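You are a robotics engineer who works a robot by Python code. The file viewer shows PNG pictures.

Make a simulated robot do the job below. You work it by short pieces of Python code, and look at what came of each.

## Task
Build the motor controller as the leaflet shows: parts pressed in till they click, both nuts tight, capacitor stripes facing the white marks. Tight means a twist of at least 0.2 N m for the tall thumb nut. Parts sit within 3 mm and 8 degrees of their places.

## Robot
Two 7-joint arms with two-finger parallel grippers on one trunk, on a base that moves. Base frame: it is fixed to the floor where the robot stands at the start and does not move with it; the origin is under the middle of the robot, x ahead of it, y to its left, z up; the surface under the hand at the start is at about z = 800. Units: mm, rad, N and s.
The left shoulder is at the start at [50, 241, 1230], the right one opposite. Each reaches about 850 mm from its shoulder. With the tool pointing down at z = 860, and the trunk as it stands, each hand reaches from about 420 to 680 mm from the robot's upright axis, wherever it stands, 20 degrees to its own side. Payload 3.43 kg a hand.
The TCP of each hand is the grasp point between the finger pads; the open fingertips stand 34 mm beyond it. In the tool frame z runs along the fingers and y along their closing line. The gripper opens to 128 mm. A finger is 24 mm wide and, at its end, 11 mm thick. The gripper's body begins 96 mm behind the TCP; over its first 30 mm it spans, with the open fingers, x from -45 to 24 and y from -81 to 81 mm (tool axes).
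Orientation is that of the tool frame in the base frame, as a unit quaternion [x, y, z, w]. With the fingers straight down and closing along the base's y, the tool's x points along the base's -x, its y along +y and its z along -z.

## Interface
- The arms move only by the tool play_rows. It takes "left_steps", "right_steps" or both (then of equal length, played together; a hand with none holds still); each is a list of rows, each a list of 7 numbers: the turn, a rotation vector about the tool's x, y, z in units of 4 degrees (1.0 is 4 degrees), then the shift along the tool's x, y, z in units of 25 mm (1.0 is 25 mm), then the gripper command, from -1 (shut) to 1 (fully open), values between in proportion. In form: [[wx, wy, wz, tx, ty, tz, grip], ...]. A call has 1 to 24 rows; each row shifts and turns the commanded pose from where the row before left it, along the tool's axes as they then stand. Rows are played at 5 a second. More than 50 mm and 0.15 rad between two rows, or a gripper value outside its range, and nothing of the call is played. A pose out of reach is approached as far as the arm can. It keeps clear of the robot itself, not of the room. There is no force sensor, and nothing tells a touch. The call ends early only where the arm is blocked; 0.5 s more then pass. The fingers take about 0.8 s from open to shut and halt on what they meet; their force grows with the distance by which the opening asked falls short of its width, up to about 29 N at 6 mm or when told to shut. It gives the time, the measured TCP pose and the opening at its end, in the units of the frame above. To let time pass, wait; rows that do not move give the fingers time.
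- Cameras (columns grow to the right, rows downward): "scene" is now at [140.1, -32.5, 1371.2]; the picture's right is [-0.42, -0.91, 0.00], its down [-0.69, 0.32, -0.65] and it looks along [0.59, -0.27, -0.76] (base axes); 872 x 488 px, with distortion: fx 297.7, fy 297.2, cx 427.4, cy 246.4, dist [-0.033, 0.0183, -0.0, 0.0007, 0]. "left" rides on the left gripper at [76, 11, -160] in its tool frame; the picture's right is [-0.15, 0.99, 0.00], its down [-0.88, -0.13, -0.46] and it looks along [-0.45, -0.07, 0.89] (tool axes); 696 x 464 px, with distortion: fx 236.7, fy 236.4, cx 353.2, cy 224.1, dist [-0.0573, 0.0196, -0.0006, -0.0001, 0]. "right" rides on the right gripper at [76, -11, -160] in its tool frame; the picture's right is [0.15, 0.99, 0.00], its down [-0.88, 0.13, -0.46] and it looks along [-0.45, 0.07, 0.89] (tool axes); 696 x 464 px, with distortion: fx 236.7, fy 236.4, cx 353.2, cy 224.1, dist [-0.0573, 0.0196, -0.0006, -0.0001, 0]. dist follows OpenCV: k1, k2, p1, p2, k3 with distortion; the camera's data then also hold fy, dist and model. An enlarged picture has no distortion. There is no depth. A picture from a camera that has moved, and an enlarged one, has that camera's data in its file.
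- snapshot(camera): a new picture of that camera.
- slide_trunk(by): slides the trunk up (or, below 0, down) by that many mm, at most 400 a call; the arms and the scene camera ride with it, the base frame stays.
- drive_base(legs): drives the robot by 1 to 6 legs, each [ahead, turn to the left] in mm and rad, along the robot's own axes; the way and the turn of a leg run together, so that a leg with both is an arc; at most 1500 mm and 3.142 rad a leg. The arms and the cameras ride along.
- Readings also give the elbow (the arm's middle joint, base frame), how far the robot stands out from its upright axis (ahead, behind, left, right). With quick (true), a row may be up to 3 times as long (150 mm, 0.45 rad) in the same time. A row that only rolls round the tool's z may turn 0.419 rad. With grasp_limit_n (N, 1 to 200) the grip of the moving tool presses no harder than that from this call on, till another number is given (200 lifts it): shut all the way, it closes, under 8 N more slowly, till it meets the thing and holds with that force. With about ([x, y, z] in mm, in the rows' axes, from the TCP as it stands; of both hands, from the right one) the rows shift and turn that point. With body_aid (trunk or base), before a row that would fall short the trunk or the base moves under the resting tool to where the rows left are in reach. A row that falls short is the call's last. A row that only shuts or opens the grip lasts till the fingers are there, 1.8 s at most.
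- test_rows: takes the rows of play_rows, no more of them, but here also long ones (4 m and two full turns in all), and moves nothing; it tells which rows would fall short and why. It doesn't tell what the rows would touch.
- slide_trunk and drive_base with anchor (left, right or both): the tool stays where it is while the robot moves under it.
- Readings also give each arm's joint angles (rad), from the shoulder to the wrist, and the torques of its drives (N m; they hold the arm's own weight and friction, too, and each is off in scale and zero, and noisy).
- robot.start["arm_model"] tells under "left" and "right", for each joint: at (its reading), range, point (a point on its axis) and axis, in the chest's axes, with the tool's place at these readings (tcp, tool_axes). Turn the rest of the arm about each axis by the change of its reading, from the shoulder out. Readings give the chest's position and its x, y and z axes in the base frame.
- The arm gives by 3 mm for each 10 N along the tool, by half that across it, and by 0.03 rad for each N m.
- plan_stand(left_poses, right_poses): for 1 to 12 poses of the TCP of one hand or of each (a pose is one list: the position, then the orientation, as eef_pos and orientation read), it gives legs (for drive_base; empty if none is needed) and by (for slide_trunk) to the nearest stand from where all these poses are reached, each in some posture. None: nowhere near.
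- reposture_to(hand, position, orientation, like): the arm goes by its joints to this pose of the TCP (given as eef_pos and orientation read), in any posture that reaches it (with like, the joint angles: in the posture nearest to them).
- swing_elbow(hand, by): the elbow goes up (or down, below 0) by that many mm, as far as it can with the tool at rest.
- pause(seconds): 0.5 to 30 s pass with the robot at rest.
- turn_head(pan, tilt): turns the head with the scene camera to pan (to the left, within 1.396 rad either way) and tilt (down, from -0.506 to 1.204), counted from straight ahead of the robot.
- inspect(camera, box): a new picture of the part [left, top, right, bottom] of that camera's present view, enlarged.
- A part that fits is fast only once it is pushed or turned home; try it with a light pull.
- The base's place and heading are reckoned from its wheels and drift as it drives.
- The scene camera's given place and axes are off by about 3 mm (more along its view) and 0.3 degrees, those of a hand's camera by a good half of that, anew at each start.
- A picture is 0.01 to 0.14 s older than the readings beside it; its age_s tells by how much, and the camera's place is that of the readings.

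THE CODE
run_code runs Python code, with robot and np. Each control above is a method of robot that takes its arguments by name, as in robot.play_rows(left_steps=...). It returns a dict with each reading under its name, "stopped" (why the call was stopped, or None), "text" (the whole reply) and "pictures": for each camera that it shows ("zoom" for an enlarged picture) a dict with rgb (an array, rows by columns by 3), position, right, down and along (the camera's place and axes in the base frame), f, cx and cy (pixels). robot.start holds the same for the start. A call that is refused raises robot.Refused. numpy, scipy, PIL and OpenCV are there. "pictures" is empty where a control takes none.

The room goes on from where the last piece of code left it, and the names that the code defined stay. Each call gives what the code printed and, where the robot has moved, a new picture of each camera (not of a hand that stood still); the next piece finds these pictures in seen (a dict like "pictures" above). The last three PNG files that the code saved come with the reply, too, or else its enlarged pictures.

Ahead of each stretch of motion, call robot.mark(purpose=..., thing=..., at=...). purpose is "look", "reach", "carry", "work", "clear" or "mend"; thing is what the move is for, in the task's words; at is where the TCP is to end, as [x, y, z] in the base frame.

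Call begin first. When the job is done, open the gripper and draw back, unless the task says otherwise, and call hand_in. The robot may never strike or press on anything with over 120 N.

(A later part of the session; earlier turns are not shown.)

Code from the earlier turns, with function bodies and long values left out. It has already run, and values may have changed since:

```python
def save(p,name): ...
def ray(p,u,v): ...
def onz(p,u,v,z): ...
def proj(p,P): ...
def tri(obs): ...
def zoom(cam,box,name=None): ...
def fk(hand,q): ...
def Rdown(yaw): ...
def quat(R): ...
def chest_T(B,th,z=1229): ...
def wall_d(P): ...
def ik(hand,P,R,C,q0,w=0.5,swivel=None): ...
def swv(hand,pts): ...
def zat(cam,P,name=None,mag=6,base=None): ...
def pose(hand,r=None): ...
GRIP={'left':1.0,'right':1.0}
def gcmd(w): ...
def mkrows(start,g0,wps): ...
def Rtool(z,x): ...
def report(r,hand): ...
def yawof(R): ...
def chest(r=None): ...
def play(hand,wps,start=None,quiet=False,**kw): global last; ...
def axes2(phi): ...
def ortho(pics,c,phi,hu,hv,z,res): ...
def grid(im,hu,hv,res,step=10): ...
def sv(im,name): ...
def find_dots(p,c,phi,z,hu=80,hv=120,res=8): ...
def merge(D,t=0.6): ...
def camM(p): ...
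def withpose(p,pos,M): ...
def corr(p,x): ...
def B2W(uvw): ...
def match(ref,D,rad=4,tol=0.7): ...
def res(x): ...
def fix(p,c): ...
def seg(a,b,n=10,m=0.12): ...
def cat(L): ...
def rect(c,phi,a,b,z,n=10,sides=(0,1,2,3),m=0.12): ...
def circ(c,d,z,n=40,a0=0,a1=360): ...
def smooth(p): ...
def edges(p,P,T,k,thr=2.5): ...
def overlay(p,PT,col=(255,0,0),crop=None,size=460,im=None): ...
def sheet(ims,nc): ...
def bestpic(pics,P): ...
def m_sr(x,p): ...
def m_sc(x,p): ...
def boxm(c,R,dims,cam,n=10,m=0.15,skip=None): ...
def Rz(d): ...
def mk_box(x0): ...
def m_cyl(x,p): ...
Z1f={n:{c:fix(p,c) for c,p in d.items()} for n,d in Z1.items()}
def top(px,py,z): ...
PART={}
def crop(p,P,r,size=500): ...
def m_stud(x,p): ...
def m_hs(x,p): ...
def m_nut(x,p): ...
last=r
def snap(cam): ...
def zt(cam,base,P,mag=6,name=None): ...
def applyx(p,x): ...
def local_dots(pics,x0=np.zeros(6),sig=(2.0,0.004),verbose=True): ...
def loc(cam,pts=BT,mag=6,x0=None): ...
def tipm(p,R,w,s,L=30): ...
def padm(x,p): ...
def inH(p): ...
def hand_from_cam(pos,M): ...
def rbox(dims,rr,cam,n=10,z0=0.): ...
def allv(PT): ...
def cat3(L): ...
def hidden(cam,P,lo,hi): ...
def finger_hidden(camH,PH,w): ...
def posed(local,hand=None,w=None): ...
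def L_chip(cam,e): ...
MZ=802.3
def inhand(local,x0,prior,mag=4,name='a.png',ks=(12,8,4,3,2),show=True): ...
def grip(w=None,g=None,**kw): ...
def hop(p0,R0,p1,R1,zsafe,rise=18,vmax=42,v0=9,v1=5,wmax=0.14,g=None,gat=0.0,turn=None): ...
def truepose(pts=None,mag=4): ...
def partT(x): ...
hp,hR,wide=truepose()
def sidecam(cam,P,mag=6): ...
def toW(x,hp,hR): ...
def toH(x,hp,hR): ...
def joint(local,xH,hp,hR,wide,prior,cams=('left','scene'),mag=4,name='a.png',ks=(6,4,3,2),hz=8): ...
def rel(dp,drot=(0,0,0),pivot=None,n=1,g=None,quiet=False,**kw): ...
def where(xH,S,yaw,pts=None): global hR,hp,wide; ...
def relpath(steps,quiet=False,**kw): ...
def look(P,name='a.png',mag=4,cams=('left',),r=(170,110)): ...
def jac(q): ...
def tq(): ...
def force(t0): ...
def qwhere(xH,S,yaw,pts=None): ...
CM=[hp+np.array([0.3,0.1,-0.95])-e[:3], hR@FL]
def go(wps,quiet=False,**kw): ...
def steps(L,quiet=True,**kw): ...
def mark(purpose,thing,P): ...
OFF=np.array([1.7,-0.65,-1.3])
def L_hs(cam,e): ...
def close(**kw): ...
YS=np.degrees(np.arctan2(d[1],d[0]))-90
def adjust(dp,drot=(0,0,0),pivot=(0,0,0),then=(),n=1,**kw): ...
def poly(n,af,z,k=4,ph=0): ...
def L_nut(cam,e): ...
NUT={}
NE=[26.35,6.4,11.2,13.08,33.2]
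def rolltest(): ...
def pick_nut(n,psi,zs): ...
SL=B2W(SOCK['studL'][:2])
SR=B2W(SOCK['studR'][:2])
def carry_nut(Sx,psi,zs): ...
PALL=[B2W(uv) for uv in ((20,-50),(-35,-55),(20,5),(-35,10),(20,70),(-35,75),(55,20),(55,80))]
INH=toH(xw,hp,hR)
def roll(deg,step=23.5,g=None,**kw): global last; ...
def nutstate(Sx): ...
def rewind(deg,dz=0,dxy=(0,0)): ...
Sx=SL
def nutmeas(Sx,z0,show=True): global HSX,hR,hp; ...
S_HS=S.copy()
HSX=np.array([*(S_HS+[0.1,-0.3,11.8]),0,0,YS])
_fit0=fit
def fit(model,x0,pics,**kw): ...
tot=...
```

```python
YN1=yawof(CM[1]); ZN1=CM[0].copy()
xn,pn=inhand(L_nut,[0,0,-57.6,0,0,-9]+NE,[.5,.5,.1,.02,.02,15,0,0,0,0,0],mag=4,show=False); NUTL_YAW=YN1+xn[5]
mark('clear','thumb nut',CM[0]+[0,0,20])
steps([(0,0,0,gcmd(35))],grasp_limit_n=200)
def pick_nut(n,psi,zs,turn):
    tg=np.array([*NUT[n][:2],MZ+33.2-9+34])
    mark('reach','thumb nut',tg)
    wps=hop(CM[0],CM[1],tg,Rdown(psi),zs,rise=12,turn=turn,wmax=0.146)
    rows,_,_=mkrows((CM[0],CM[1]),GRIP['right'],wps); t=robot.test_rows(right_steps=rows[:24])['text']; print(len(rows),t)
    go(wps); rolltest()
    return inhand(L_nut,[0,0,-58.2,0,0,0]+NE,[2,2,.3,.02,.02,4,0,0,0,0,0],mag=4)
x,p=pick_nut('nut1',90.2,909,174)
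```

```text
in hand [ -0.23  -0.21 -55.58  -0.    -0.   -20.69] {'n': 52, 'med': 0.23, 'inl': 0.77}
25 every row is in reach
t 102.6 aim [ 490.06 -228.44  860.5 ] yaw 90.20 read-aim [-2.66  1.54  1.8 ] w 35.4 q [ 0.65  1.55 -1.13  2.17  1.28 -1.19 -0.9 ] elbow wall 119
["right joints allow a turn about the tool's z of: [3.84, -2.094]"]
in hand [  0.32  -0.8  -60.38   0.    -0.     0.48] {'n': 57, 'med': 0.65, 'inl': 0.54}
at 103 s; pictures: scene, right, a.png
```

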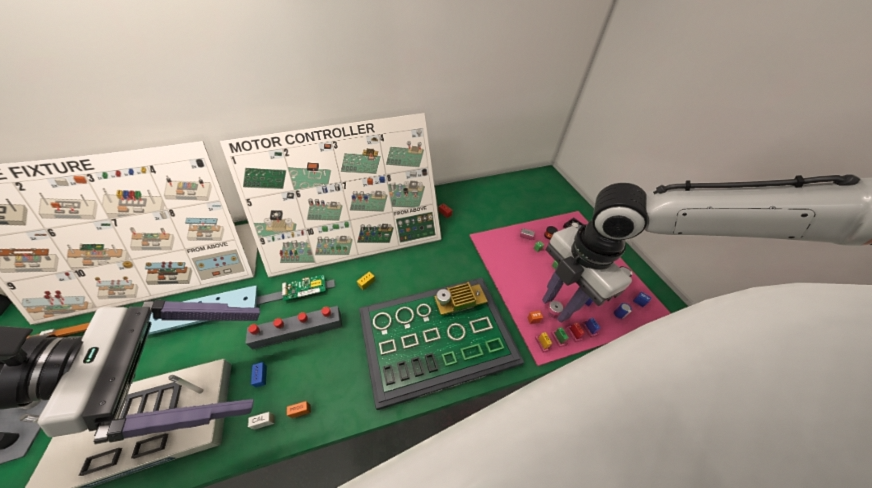

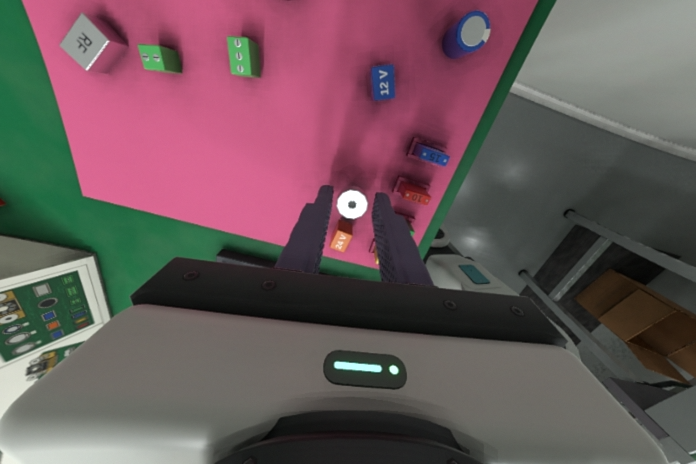

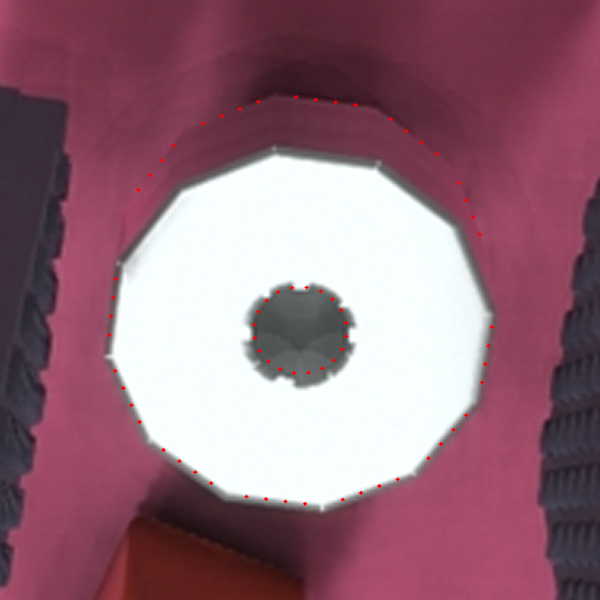

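```python
steps([(0.8,-0.45,0),(0,0,0,-1)]); steps([(0,0,0,-1)]); print(last['right_grip_width'])
INH,p=inhand(L_nut,[0,0,-58.3,0,0,0]+NE,[1,1,0,0,0,8,0,0,0,0,0],mag=4,show=False)
xw,pics=carry_nut(SR,210,912); print(xw[:3]-SR)
```

```text
24.2
in hand [ -0.63   0.01 -58.3    0.     0.    -7.68] {'n': 46, 'med': 0.43, 'inl': 0.63}
19 every row is in reach
t 107.9 aim [580.15 -97.73 910.8 ] yaw -150.00 read-aim [-1.55  2.53  0.1 ] w 24.2 q [ 0.96  1.02 -1.14  2.05  1.26 -1.62 -2.7 ] elbow wall 192
["right joints allow a turn about the tool's z of: [5.76, -0.349]"]
dots 76 true-read [ 1.68 -1.89 -1.13] [-0.03  0.19  0.06] | true-given cam [ 1.64 -2.26  0.56] [ 0.18  0.17 -0.17]
part-socket [  -0.08    0.72   31.97    0.08    0.22 -158.08]
joint [ 580.6   -97.22  851.7    -1.09   -0.13 -159.32] {'n': 97, 'med': 0.26, 'inl': 0.77} inH [ -0.37   0.45 -58.07   1.19  -0.27  -8.93]
[-0.1   0.21 32.2 ]
at 108 s; pictures: scene, right, a.png
```

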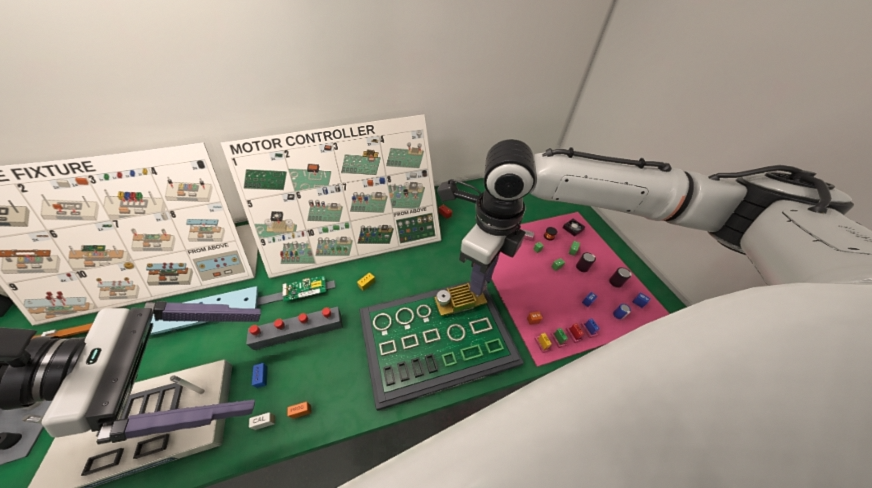

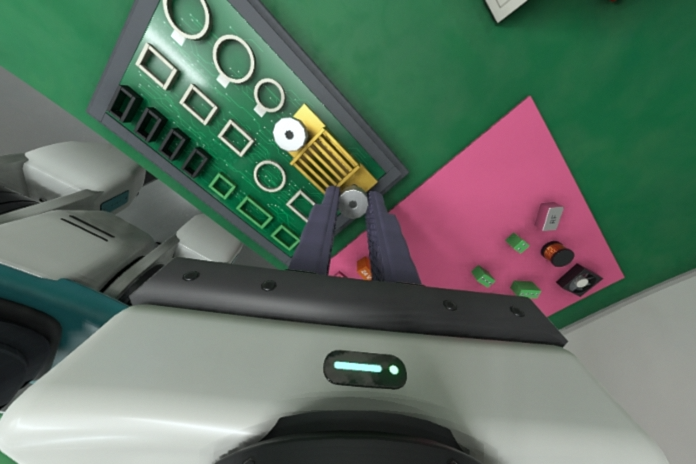

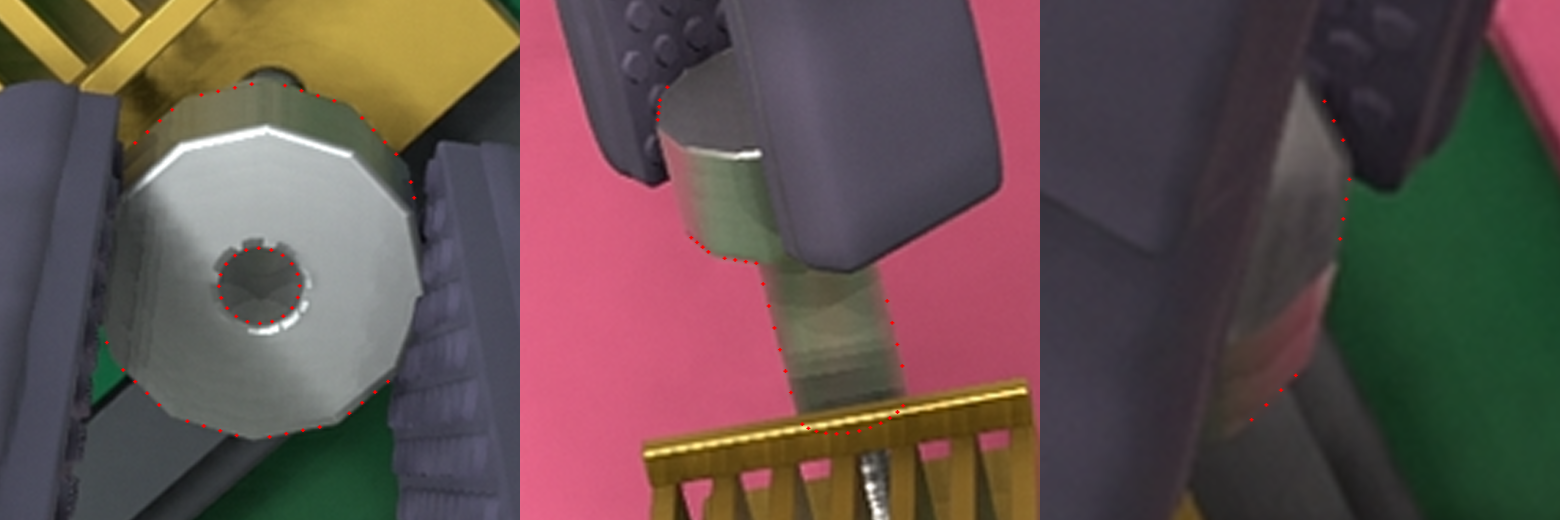

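```python
INH[:3]=[-0.5,0,-58.1]; t0=tq()
e=qwhere(INH,SR,0,PALL); cz=e[2]+0.5; print(e)
adjust([-e[0],-e[1]*.85,-1.4],then=[(0,0,-1.6),(0,0,-2.5)]); cz-=5.5
e=qwhere(INH,SR,0,PALL); print(cz,e,force(t0))
if e[2]-cz<1.5:
    steps([(-e[0]*.5,-e[1]*.5,-4),(0,0,-(cz-4-18.3))]); cz=18.3
    e=qwhere(INH,SR,0,PALL); print(cz,e,force(t0))
look(SR+[0,0,30],cams=('left',),r=(170,130))
```

```text
[  -0.21    0.66   32.17    0.08    0.22 -158.08]
27.172704914050428 [  -0.44   -0.45   27.      0.08    0.22 -158.19] [-0.65 -0.45  0.52]
18.3 [  -0.05   -0.03   20.9     0.03    0.19 -158.23] [ 0.61  1.19 -6.7 ]
at 109 s; pictures: scene, right, a.png
```

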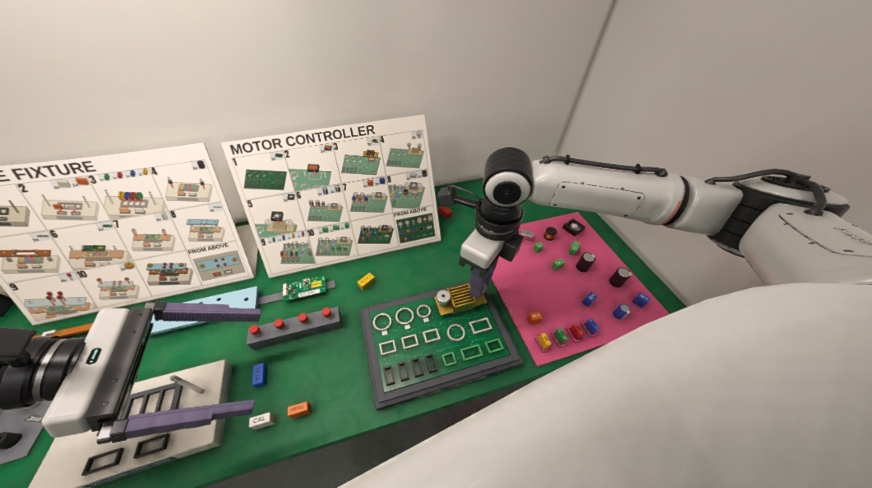

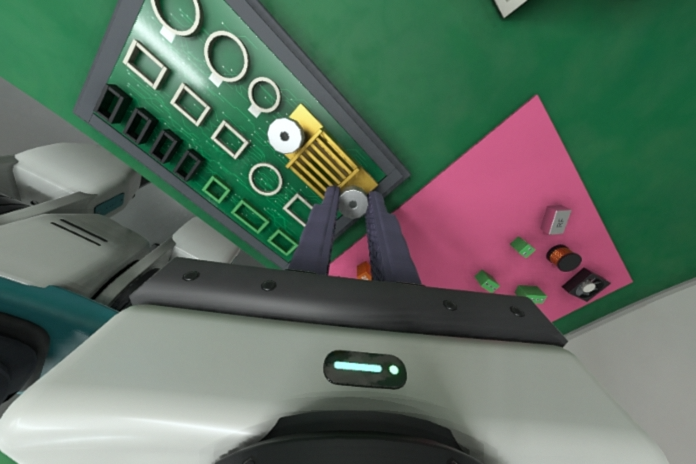

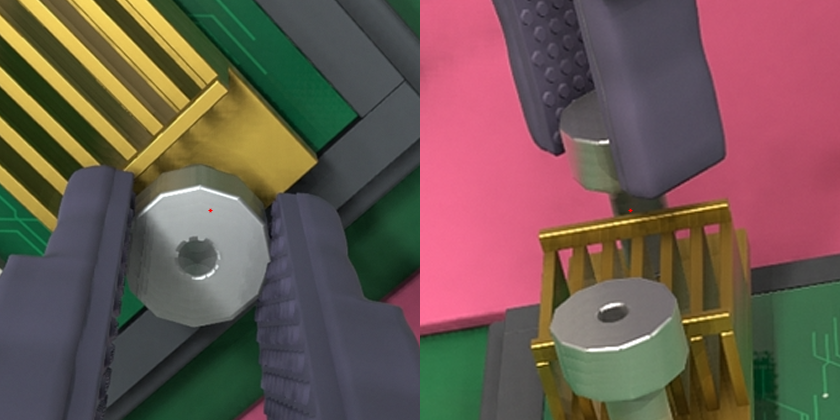

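```python
mark('work','thumb nut',CM[0]); tot=0
roll(318); tot+=318; e=nutstate(SR)
steps([(0,0,e[2]-cz,gcmd(34))]); cz=e[2]; roll(-330)
INH[:2]=0; e=nutstate(SR)
steps([(-e[0]*.7,-e[1]*.7,-0.5,-1)]); steps([(0,0,0,-1)])
roll(330); tot+=330; e=nutstate(SR)
steps([(0,0,0,gcmd(34))]); roll(-330)
steps([(0,0,-0.9,-1)]); steps([(0,0,0,-1)])
roll(330); tot+=330; e=nutstate(SR); zn=nutmeas(SR,e[2]); print(tot)
```

```text
t 112.8 nut [ 0.03  0.02 19.92 -0.16  0.31] hand yaw -108.56 aim -108.00 q7 2.735 tq [ 7.91  4.68  4.5   2.54 -0.07  0.37  0.03] w 24.3 dots 49
t 117.1 nut [ 0.37 -0.93 19.64 -0.25  0.23] hand yaw -138.31 aim -138.00 q7 -2.904 tq [ 8.34  2.99  6.07  2.1  -0.09  0.01 -0.06] w 34.1 dots 71
t 121.7 nut [-0.16 -0.32 18.96 -0.32  0.52] hand yaw -108.24 aim -108.00 q7 2.733 tq [8.79 4.43 5.91 4.57 0.35 0.27 0.05] w 25.7 dots 50
t 130.1 nut [-0.09 -0.19 18.25 -0.21  0.41] hand yaw -108.08 aim -108.00 q7 2.731 tq [ 8.38  4.13  5.33  3.17 -0.11  0.01  0.04] w 25.6 dots 50
nut z 18.05 {'n': 61, 'med': 0.19, 'inl': 0.87} | heat sink [-0.14 -0.56 11.82] [-1.18  0.44] -0.15 {'n': 171, 'med': 0.22, 'inl': 0.84}
978
at 130 s; pictures: scene, right, a.png
```

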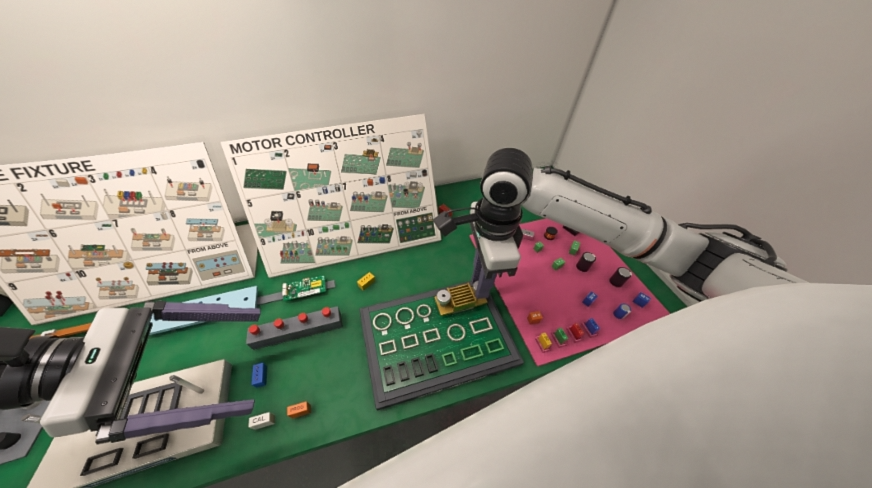

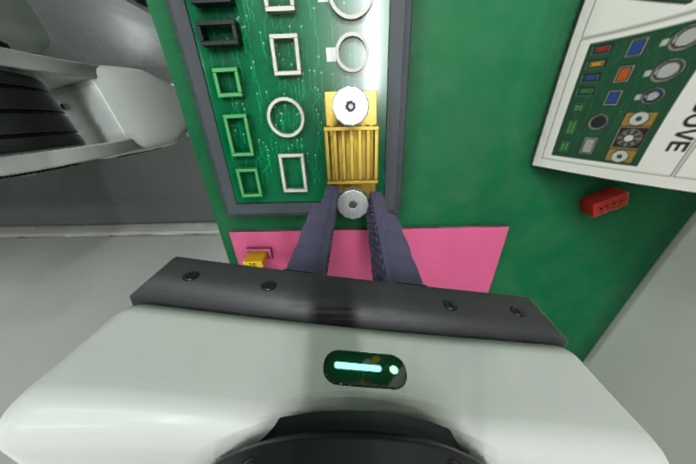

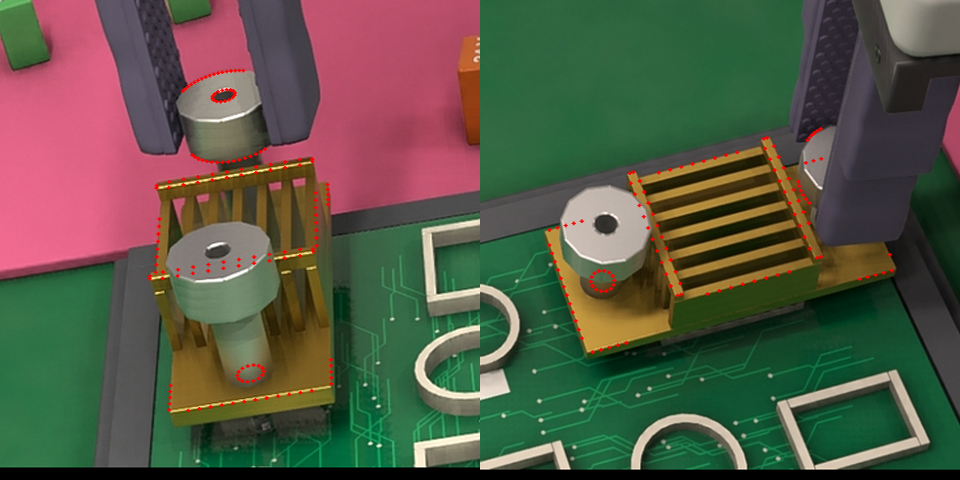

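```python
steps([(0,0,0,gcmd(34))]); roll(-330)
steps([(0,0,-0.9,-1)],grasp_limit_n=18); steps([(0,0,0,-1)])
for a in (117,70,47,47,47):
    roll(a); tot+=a; print(tot,'q7',last['right_joint angles'][6],'tq7',tq()[6],'w',last['right_grip_width'])
    qwhere(INH,SR,0,PALL); zn=nutmeas(SR,21-tot/355)
    if tq()[6]>0.15: break
e=nutstate(SR)
```

```text
1095 q7 -0.897 tq7 0.0 w 24.3
nut z 17.76 {'n': 82, 'med': 0.2, 'inl': 0.88} | heat sink [-0.18 -0.49 11.67] [-0.92  0.4 ] -0.24 {'n': 176, 'med': 0.21, 'inl': 0.85}
1165 q7 0.311 tq7 0.01 w 24.3
nut z 17.59 {'n': 17, 'med': 0.18, 'inl': 1.0} | heat sink [-0.19 -0.44 11.61] [-0.76  0.42] -0.30 {'n': 166, 'med': 0.2, 'inl': 0.83}
1212 q7 1.115 tq7 0.0 w 24.3
nut z 17.31 {'n': 43, 'med': 0.17, 'inl': 1.0} | heat sink [-0.19 -0.45 11.6 ] [-0.69  0.35] -0.29 {'n': 159, 'med': 0.18, 'inl': 0.88}
1259 q7 1.913 tq7 0.03 w 24.3
nut z 17.38 {'n': 82, 'med': 0.23, 'inl': 0.89} | heat sink [-0.2  -0.44 11.65] [-0.53  0.31] -0.31 {'n': 170, 'med': 0.23, 'inl': 0.85}
1306 q7 2.698 tq7 0.09 w 24.3
nut z 17.23 {'n': 59, 'med': 0.21, 'inl': 0.85} | heat sink [-0.24 -0.4  11.63] [-0.39  0.3 ] -0.30 {'n': 176, 'med': 0.19, 'inl': 0.86}
t 141.1 nut [-0.02  0.17 16.95 -0.08  0.44] hand yaw -105.77 aim -106.00 q7 2.698 tq [ 9.87  4.71  6.5   3.53 -0.28  0.03  0.09] w 24.3 dots 49
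at 141 s; pictures: scene, a.png
```

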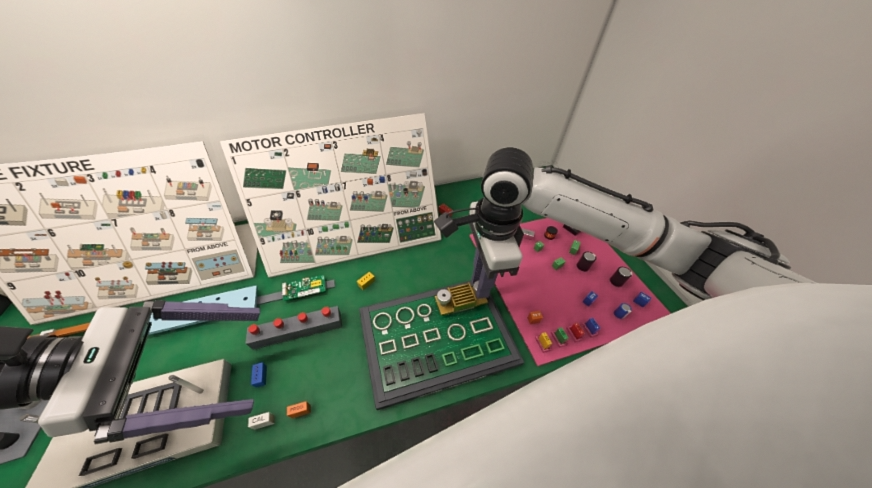

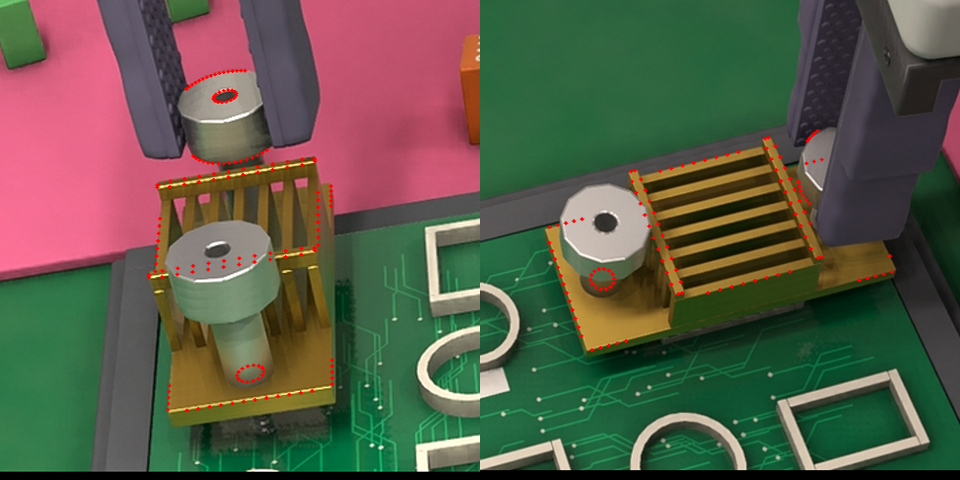

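```python
steps([(0,0,0,gcmd(34))]); roll(-330)
steps([(0,0,-0.4,-1)]); steps([(0,0,0,-1)]); print('tq7',tq()[6])
st=0
for a in (70,47,47,47,47,47):
    roll(a); tot+=a; st+=a; print(tot,'q7',last['right_joint angles'][6],'tq7',tq()[6],'w',last['right_grip_width'])
    qwhere(INH,SR,0,PALL); print('  lag %.2f'%((np.degrees(np.arctan2(hR[1,0],hR[0,0]))-yawof(CM[1])+180)%360-180)); zn=nutmeas(SR,21-tot/355)
    if tq()[6]>0.25: break
e=nutstate(SR)
```

```text
tq7 -0.01
1376 q7 -1.738 tq7 0.15 w 24.4
  lag 0.09
nut z 17.04 {'n': 59, 'med': 0.19, 'inl': 0.95} | heat sink [-0.23 -0.49 11.53] [-0.25  0.31] -0.33 {'n': 164, 'med': 0.2, 'inl': 0.85}
1423 q7 -0.925 tq7 0.23 w 24.4
  lag 0.14
nut z 17.04 {'n': 86, 'med': 0.18, 'inl': 0.91} | heat sink [-0.24 -0.46 11.5 ] [-0.13  0.27] -0.27 {'n': 184, 'med': 0.2, 'inl': 0.85}
1470 q7 -0.117 tq7 0.2 w 25.6
  lag 0.22
nut z 16.87 {'n': 46, 'med': 0.26, 'inl': 0.89} | heat sink [-0.2  -0.52 11.44] [-0.06  0.2 ] -0.28 {'n': 167, 'med': 0.18, 'inl': 0.83}
1517 q7 0.686 tq7 0.2 w 26.0
  lag 0.47
nut z 16.88 {'n': 22, 'med': 0.26, 'inl': 0.95} | heat sink [-0.26 -0.53 11.49] [-0.09  0.26] -0.35 {'n': 156, 'med': 0.16, 'inl': 0.86}
1564 q7 1.492 tq7 0.15 w 26.1
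  lag 0.07
nut z 16.80 {'n': 67, 'med': 0.18, 'inl': 0.97} | heat sink [-0.23 -0.51 11.5 ] [-0.12  0.19] -0.27 {'n': 166, 'med': 0.19, 'inl': 0.88}
1611 q7 2.283 tq7 0.11 w 26.1
  lag -0.02
nut z 16.84 {'n': 84, 'med': 0.24, 'inl': 0.9} | heat sink [-0.22 -0.55 11.34] [-0.13  0.33] -0.32 {'n': 179, 'med': 0.18, 'inl': 0.84}
t 153.8 nut [-0.19  1.05 17.49 -0.07  0.37] hand yaw -81.02 aim -81.00 q7 2.283 tq [ 8.07  5.27  5.47  3.34 -0.09  0.2   0.11] w 26.1 dots 46
at 154 s; pictures: scene, right, a.png
```

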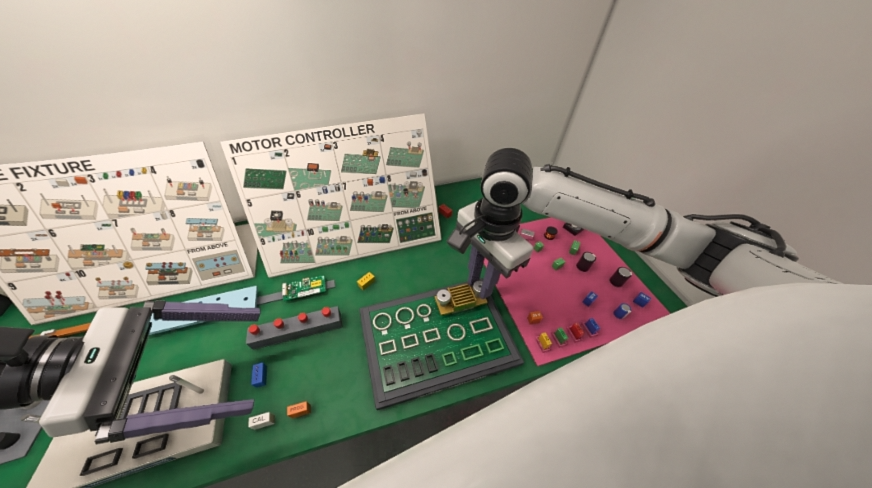

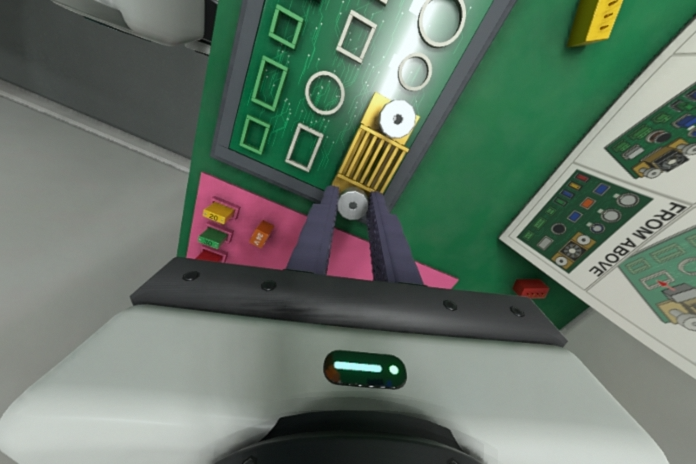

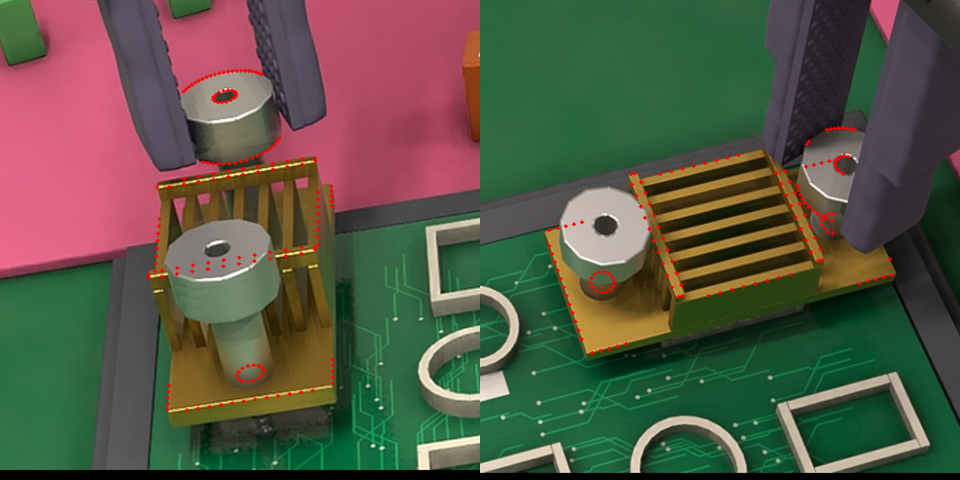

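```python
def L_nuttop(cam,e):
    return allv(cat(poly(12,e[0],0,k=5)))
def nutyaw(show=True):
    global hp,hR
    qwhere(INH,Sx,0,PALL); w=last['right_grip_width']
    c=Sx+[0,0,16.85+33.1]; p=withpose(zt('right',wide,c,6),wide['position'],camM(wide)); best=None
    for ph in (0,10,20):
        m=posed(L_nuttop,hand=(hp,hR),w=w)
        x,i=fit(m,[*c,0,0,ph,25.8],[p],ks=(6,4,3),prior=[.3,.3,0,0,0,20,.5])
        if best is None or i['med']<best[1]['med']: best=(x,i,m)
    x,i,m=best
    if show: sv(overlay(p,m(x,p),size=420),'a.png')
    yh=np.degrees(np.arctan2(hR[1,0],hR[0,0]))
    print('  hand yaw %.1f lag %.2f nut yaw mod30 %.1f rel %.1f'%(yh,(yh-yawof(CM[1])+180)%360-180,x[5]%30,(x[5]-yh+15)%30-15),i,'tq7',tq()[6],'w',w,'q7',last['right_joint angles'][6])
    return x[5]%30
Sx=SR
nutyaw()
steps([(0.1,-0.6,-0.6,-1)],grasp_limit_n=200); nutyaw()
for a in (10,10,10):
    roll(a,step=5); nutyaw()
```

```text
hand yaw -81.0 lag -0.02 nut yaw mod30 20.0 rel 11.0 {'n': 52, 'med': 0.11, 'inl': 0.85} tq7 0.11 w 26.1 q7 2.283
  hand yaw -81.0 lag 0.01 nut yaw mod30 20.0 rel 11.0 {'n': 49, 'med': 0.15, 'inl': 0.88} tq7 0.02 w 25.9 q7 2.281
  hand yaw -90.8 lag 0.24 nut yaw mod30 20.3 rel -8.9 {'n': 50, 'med': 0.12, 'inl': 0.86} tq7 0.11 w 25.9 q7 2.45
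  hand yaw -101.0 lag 0.00 nut yaw mod30 20.2 rel 1.2 {'n': 44, 'med': 0.22, 'inl': 0.77} tq7 -0.02 w 24.8 q7 2.618
  hand yaw -109.9 lag 1.07 nut yaw mod30 19.9 rel 9.9 {'n': 45, 'med': 0.26, 'inl': 0.78} tq7 0.47 w 24.7 q7 2.765
at 157 s; pictures: scene, right, a.png
```

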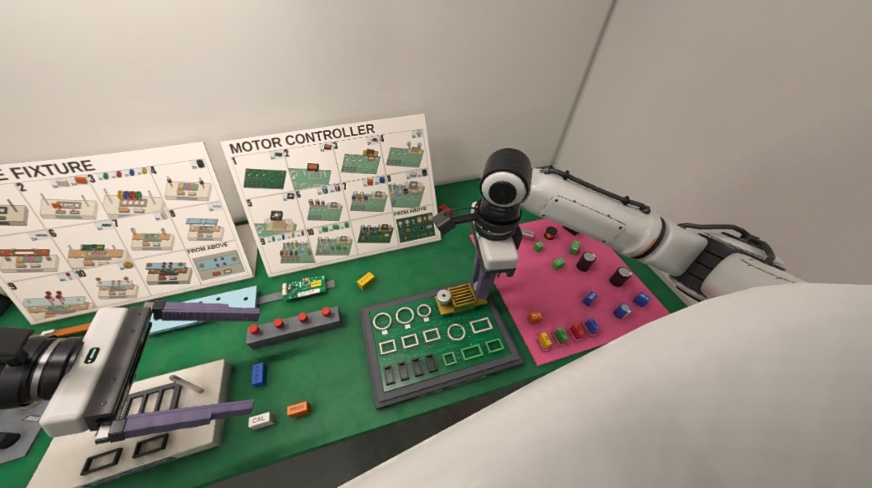

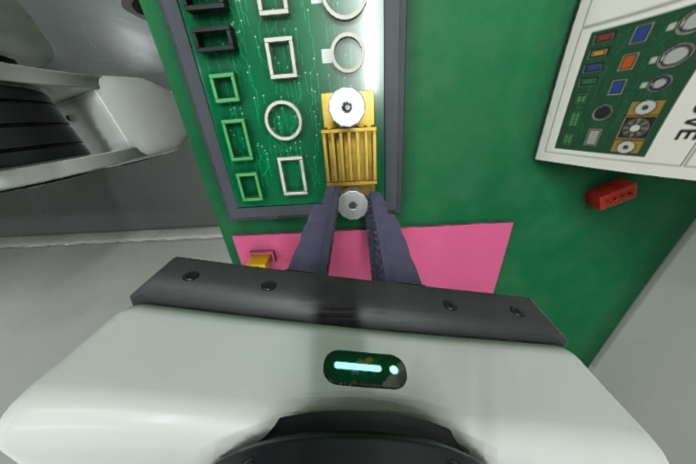

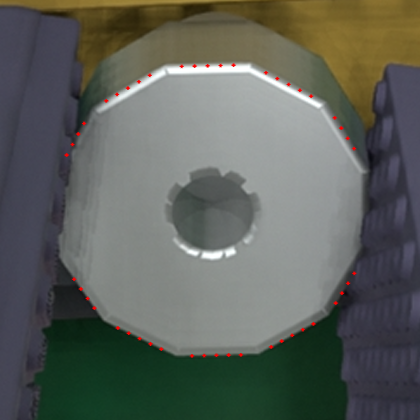

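```python
mark('clear','thumb nut',CM[0]+[0,0,15])
steps([(0,0,0,gcmd(35))])
# the left nut's flats, seen from here
c=SL+[0,0,16.65+33.1]; qwhere(INH,SR,0,PALL); p=withpose(zt('right',wide,c,6),wide['position'],camM(wide))
res_=[fit(posed(L_nuttop),[*c,0,0,ph,25.8],[p],ks=(6,4,3),prior=[.3,.3,0,0,0,20,.5]) for ph in (0,10,20)]
x,i=min(res_,key=lambda t:t[1]['med']); print(x,i)
psi=x[5]%30-60; tg=SL+[0,0,16.65+57.7]
mark('reach','thumb nut',tg)
go(hop(CM[0],CM[1],tg,Rdown(psi),908,rise=8))
Sx=SL; e=nutstate(SL); nutyaw()
```

```text
[591.64 -22.29 869.25   0.     0.    13.61  25.64] {'n': 60, 'med': 0.41, 'inl': 0.67}
t 160.4 aim [591.82 -22.19 893.85] yaw -46.39 read-aim [-0.12  2.59  0.05] w 35.6 q [ 0.88  0.73 -1.06  1.97  1.11 -1.77  1.87] elbow wall 256
t 160.4 nut [ 0.39  0.27 16.01 -0.6   0.34] hand yaw -46.31 aim -46.39 q7 1.874 tq [ 9.3   2.75  5.62  3.24 -0.12  0.13  0.03] w 35.6 dots 80
  hand yaw -46.3 lag 0.09 nut yaw mod30 13.5 rel -0.2 {'n': 54, 'med': 0.12, 'inl': 0.93} tq7 0.03 w 35.6 q7 1.874
at 160 s; pictures: scene, right, a.png
```

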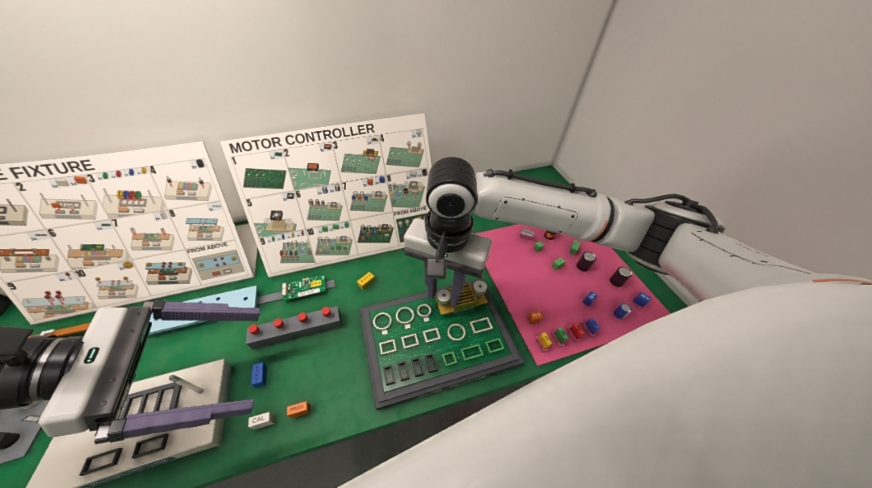

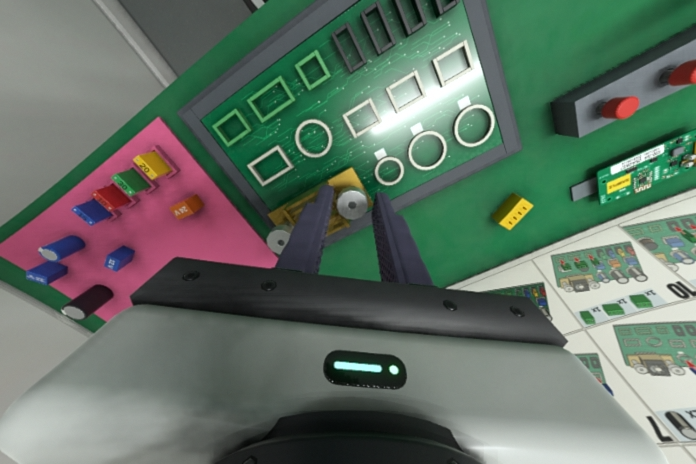

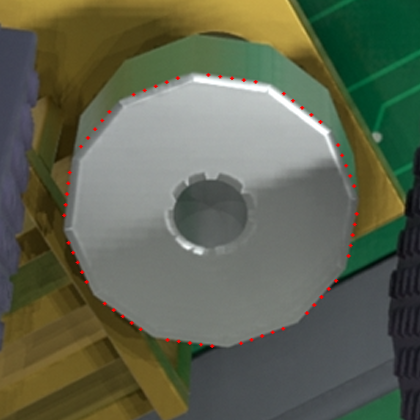

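```python
mark('work','thumb nut',CM[0])
steps([(-0.3,-0.2,0.2,-1)]); steps([(0,0,0,-1)]); y0=nutyaw()
for a in (9,4,10,10,10,10):
    roll(a,step=5); y=nutyaw()
    if tq()[6]>0.42: break
```

```text
hand yaw -46.3 lag 0.07 nut yaw mod30 13.9 rel 0.2 {'n': 45, 'med': 0.17, 'inl': 0.93} tq7 0.02 w 25.2 q7 1.874
  hand yaw -54.6 lag 0.80 nut yaw mod30 13.6 rel 8.2 {'n': 49, 'med': 0.17, 'inl': 0.86} tq7 0.26 w 25.6 q7 2.018
  hand yaw -58.6 lag 0.77 nut yaw mod30 13.5 rel 12.2 {'n': 49, 'med': 0.14, 'inl': 0.86} tq7 0.24 w 25.7 q7 2.084
  hand yaw -69.2 lag 0.20 nut yaw mod30 13.7 rel -7.1 {'n': 50, 'med': 0.16, 'inl': 0.82} tq7 0.11 w 25.8 q7 2.255
  hand yaw -79.5 lag -0.12 nut yaw mod30 13.7 rel 3.2 {'n': 39, 'med': 0.14, 'inl': 0.82} tq7 -0.07 w 24.6 q7 2.428
  hand yaw -88.3 lag 1.13 nut yaw mod30 13.6 rel 11.9 {'n': 43, 'med': 0.2, 'inl': 0.79} tq7 0.44 w 24.6 q7 2.573
at 165 s; pictures: scene, right, a.png
```

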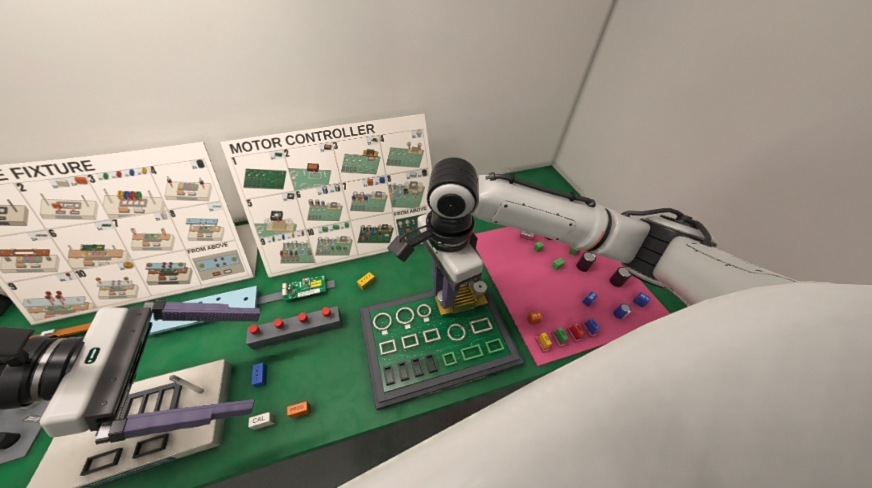

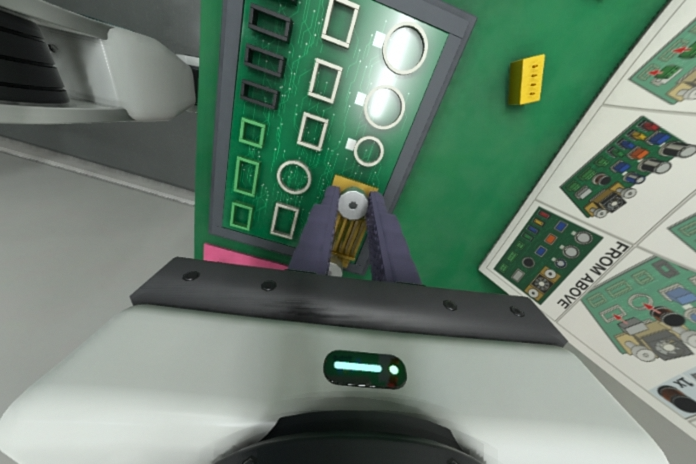

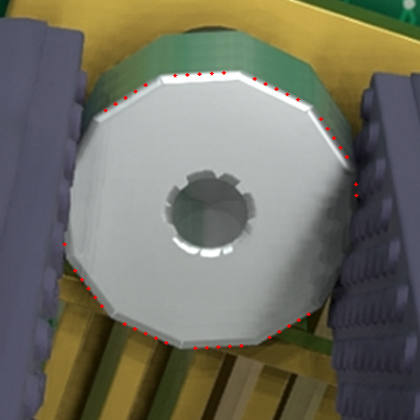

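```python
def L_fan(cam,e):
    return cat3([rbox([e[0],e[0],e[1]],e[2],cam),allv(circ([0,0],e[3],e[4],24))])
pics=list(Z1f['fan'].values()); F=PART['fan']
m=posed(L_fan); FX,i=fit(m,[F[0],F[1],MZ,0,0,F[3],40,13.4,0.4,15,13],pics,ks=(6,4,3,2),prior=[2,2,0,0,0,2,.5,.5,.5,1,1]); print(FX,i)
sv(sheet([overlay(p,m(FX,p),size=300) for p in pics],4),'b.png')
def simulate(wps,q=None):
    q=np.array(last['right_joint angles']) if q is None else q; C=chest(); mn=1e9
    for wp in wps:
        q,e,E=ik('right',wp['p']-OFF,wp['R'],C,q,w=1); mn=min(mn,wall_d(E))
    print('sim: end q',q,'elbow wall min',round(mn),'swivel',round(swv('right',fk('right',q)[2])))
def check(wps):
    rows,_,_=mkrows((CM[0],CM[1]),GRIP['right'],wps)
    if len(rows)>24:
        k=int(np.ceil(len(wps)/24)); w2=wps[k-1::k]+([wps[-1]] if len(wps)%k else []); rows,_,_=mkrows((CM[0],CM[1]),GRIP['right'],w2[:24])
    t=robot.test_rows(right_steps=rows)['text']; print(len(wps),'rows:',t); return 'every row' in t
mark('clear','thumb nut',CM[0]+[0,0,15])
steps([(0,0,0,gcmd(35))])
tg=np.array([FX[0],FX[1],MZ+4+34]); psi=FX[5]-90
wps=hop(CM[0],CM[1],tg,Rdown(psi),908,rise=10,g=gcmd(52),gat=0.05); simulate(wps)
if check(wps):
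    mark('reach','fan',tg); go(wps)
    x,p=inhand(L_fan,[0,0,-38,0,0,90]+list(FX[6:]),[2,2,1,0,0,2,0,0,0,0,0],mag=3.5)
```

```text
[ 666.96 -451.11  802.3     0.      0.     11.35   39.84   13.78    0.27   15.7    12.92] {'n': 319, 'med': 0.19, 'inl': 0.8}
sim: end q [ 0.91  0.97 -0.8   0.7   1.19 -1.43  0.99] elbow wall min 157 swivel 72
17 rows: every row is in reach
t 169.6 aim [ 666.96 -451.11  840.3 ] yaw -78.65 read-aim [-2.46  1.61  2.  ] w 51.7 q [ 0.92  0.97 -0.8   0.7   1.19 -1.44  1.  ] elbow wall 195
in hand [ -0.49  -0.39 -38.1    0.     0.    90.29] {'n': 84, 'med': 0.12, 'inl': 0.99}
at 170 s; pictures: scene, right, b.png, a.png
```

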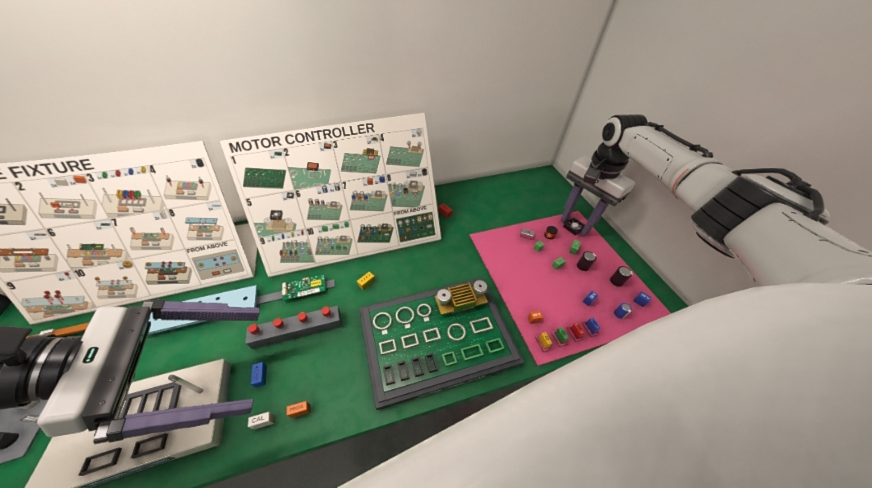

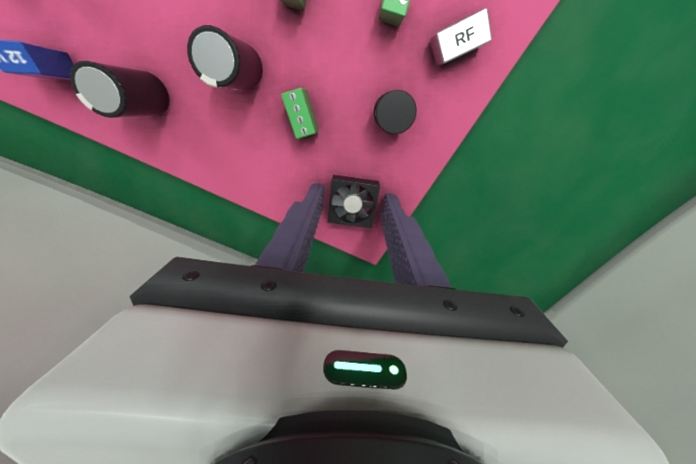

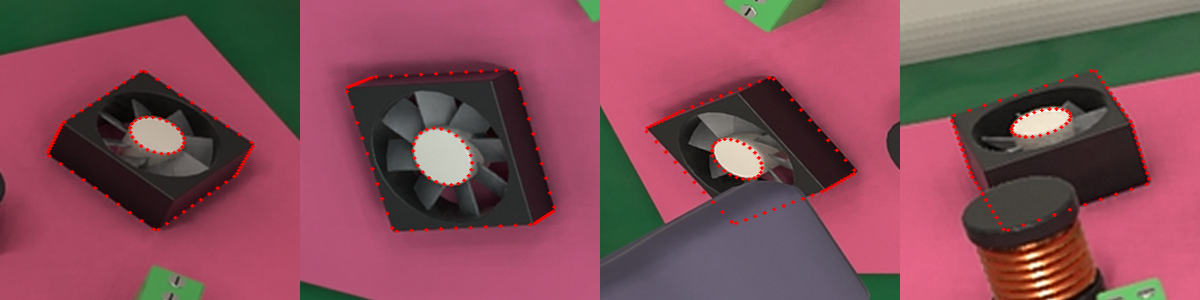

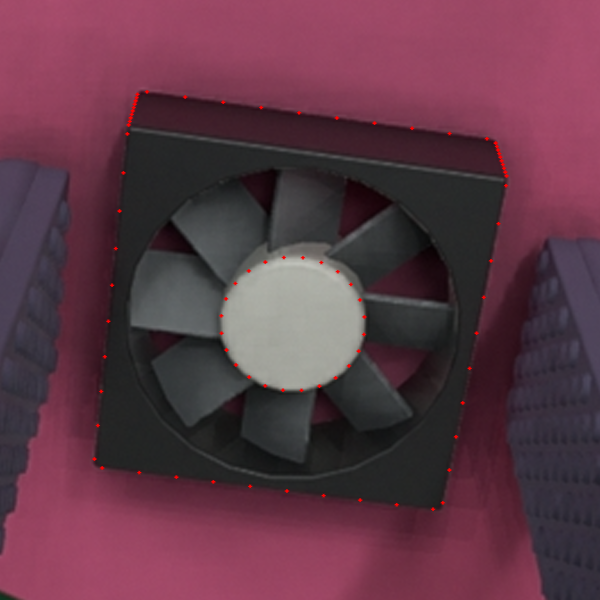

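```python
c=S_HS+[0,0,30]; pics=[sidecam('left',c),sidecam('scene',c)]
m2=posed(L_hs); HSX,i2=fit(m2,HSX,pics,ks=(4,3,2),prior=[1,1,1,1,1,1]); print(HSX[:3]-S_HS,HSX[3:5],HSX[5]-YS,i2)
close()
INH,p=inhand(L_fan,x,[1,1,.5,0,0,2,0,0,0,0,0],mag=3.5,show=False)
SF=HSX[:3]+[0,0,22]; YF=HSX[5]
psi=YF-INH[5]; tg=SF+[0,0,7]-Rz(psi)@INH[:3]
wps=hop(CM[0],CM[1],tg,Rdown(psi),914,rise=10); simulate(wps)
if check(wps):
    mark('carry','fan',tg-[0,0,7]); go(wps)
    e=where(INH,SF,YF,PALL)
    xw,pics=joint(L_fan,INH,hp,hR,wide,[1,1,1,.5,.5,1],cams=('left','scene'),mag=3.5); print(xw[:3]-SF,xw[3:5],xw[5]-YF)
```

```text
[-0.22 -0.49 11.54] [-0.07  0.32] -0.3541697737889322 {'n': 197, 'med': 0.22, 'inl': 0.84}
grip 38.9
in hand [ -0.57  -0.13 -37.96   0.     0.    90.29] {'n': 69, 'med': 0.1, 'inl': 0.99}
sim: end q [ 0.77  0.83 -0.91  2.03  1.11 -1.79  2.7 ] elbow wall min 154 swivel 65
16 rows: every row is in reach
t 174.2 aim [586.08 -60.88 898.  ] yaw -99.05 read-aim [-1.08  1.48  1.2 ] w 38.9 q [ 0.76  0.82 -0.9   2.02  1.1  -1.8   2.69] elbow wall 231
dots 68 true-read [ 2.62 -0.61 -2.35] [-0.2   0.17  0.17] | true-given cam [3.18 0.43 1.02] [0.16 0.21 0.08]
part-socket [ 1.25  0.6   5.85 -0.42  0.43  0.29]
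joint [587.29 -59.61 859.05  -0.34   0.31  -8.41] {'n': 155, 'med': 0.25, 'inl': 0.85} inH [ -0.66  -0.14 -37.8    0.11   0.11  90.34]
[1.26 0.69 6.01] [-0.34  0.31] 0.34960256339999063
at 174 s; pictures: scene, right, a.png
```

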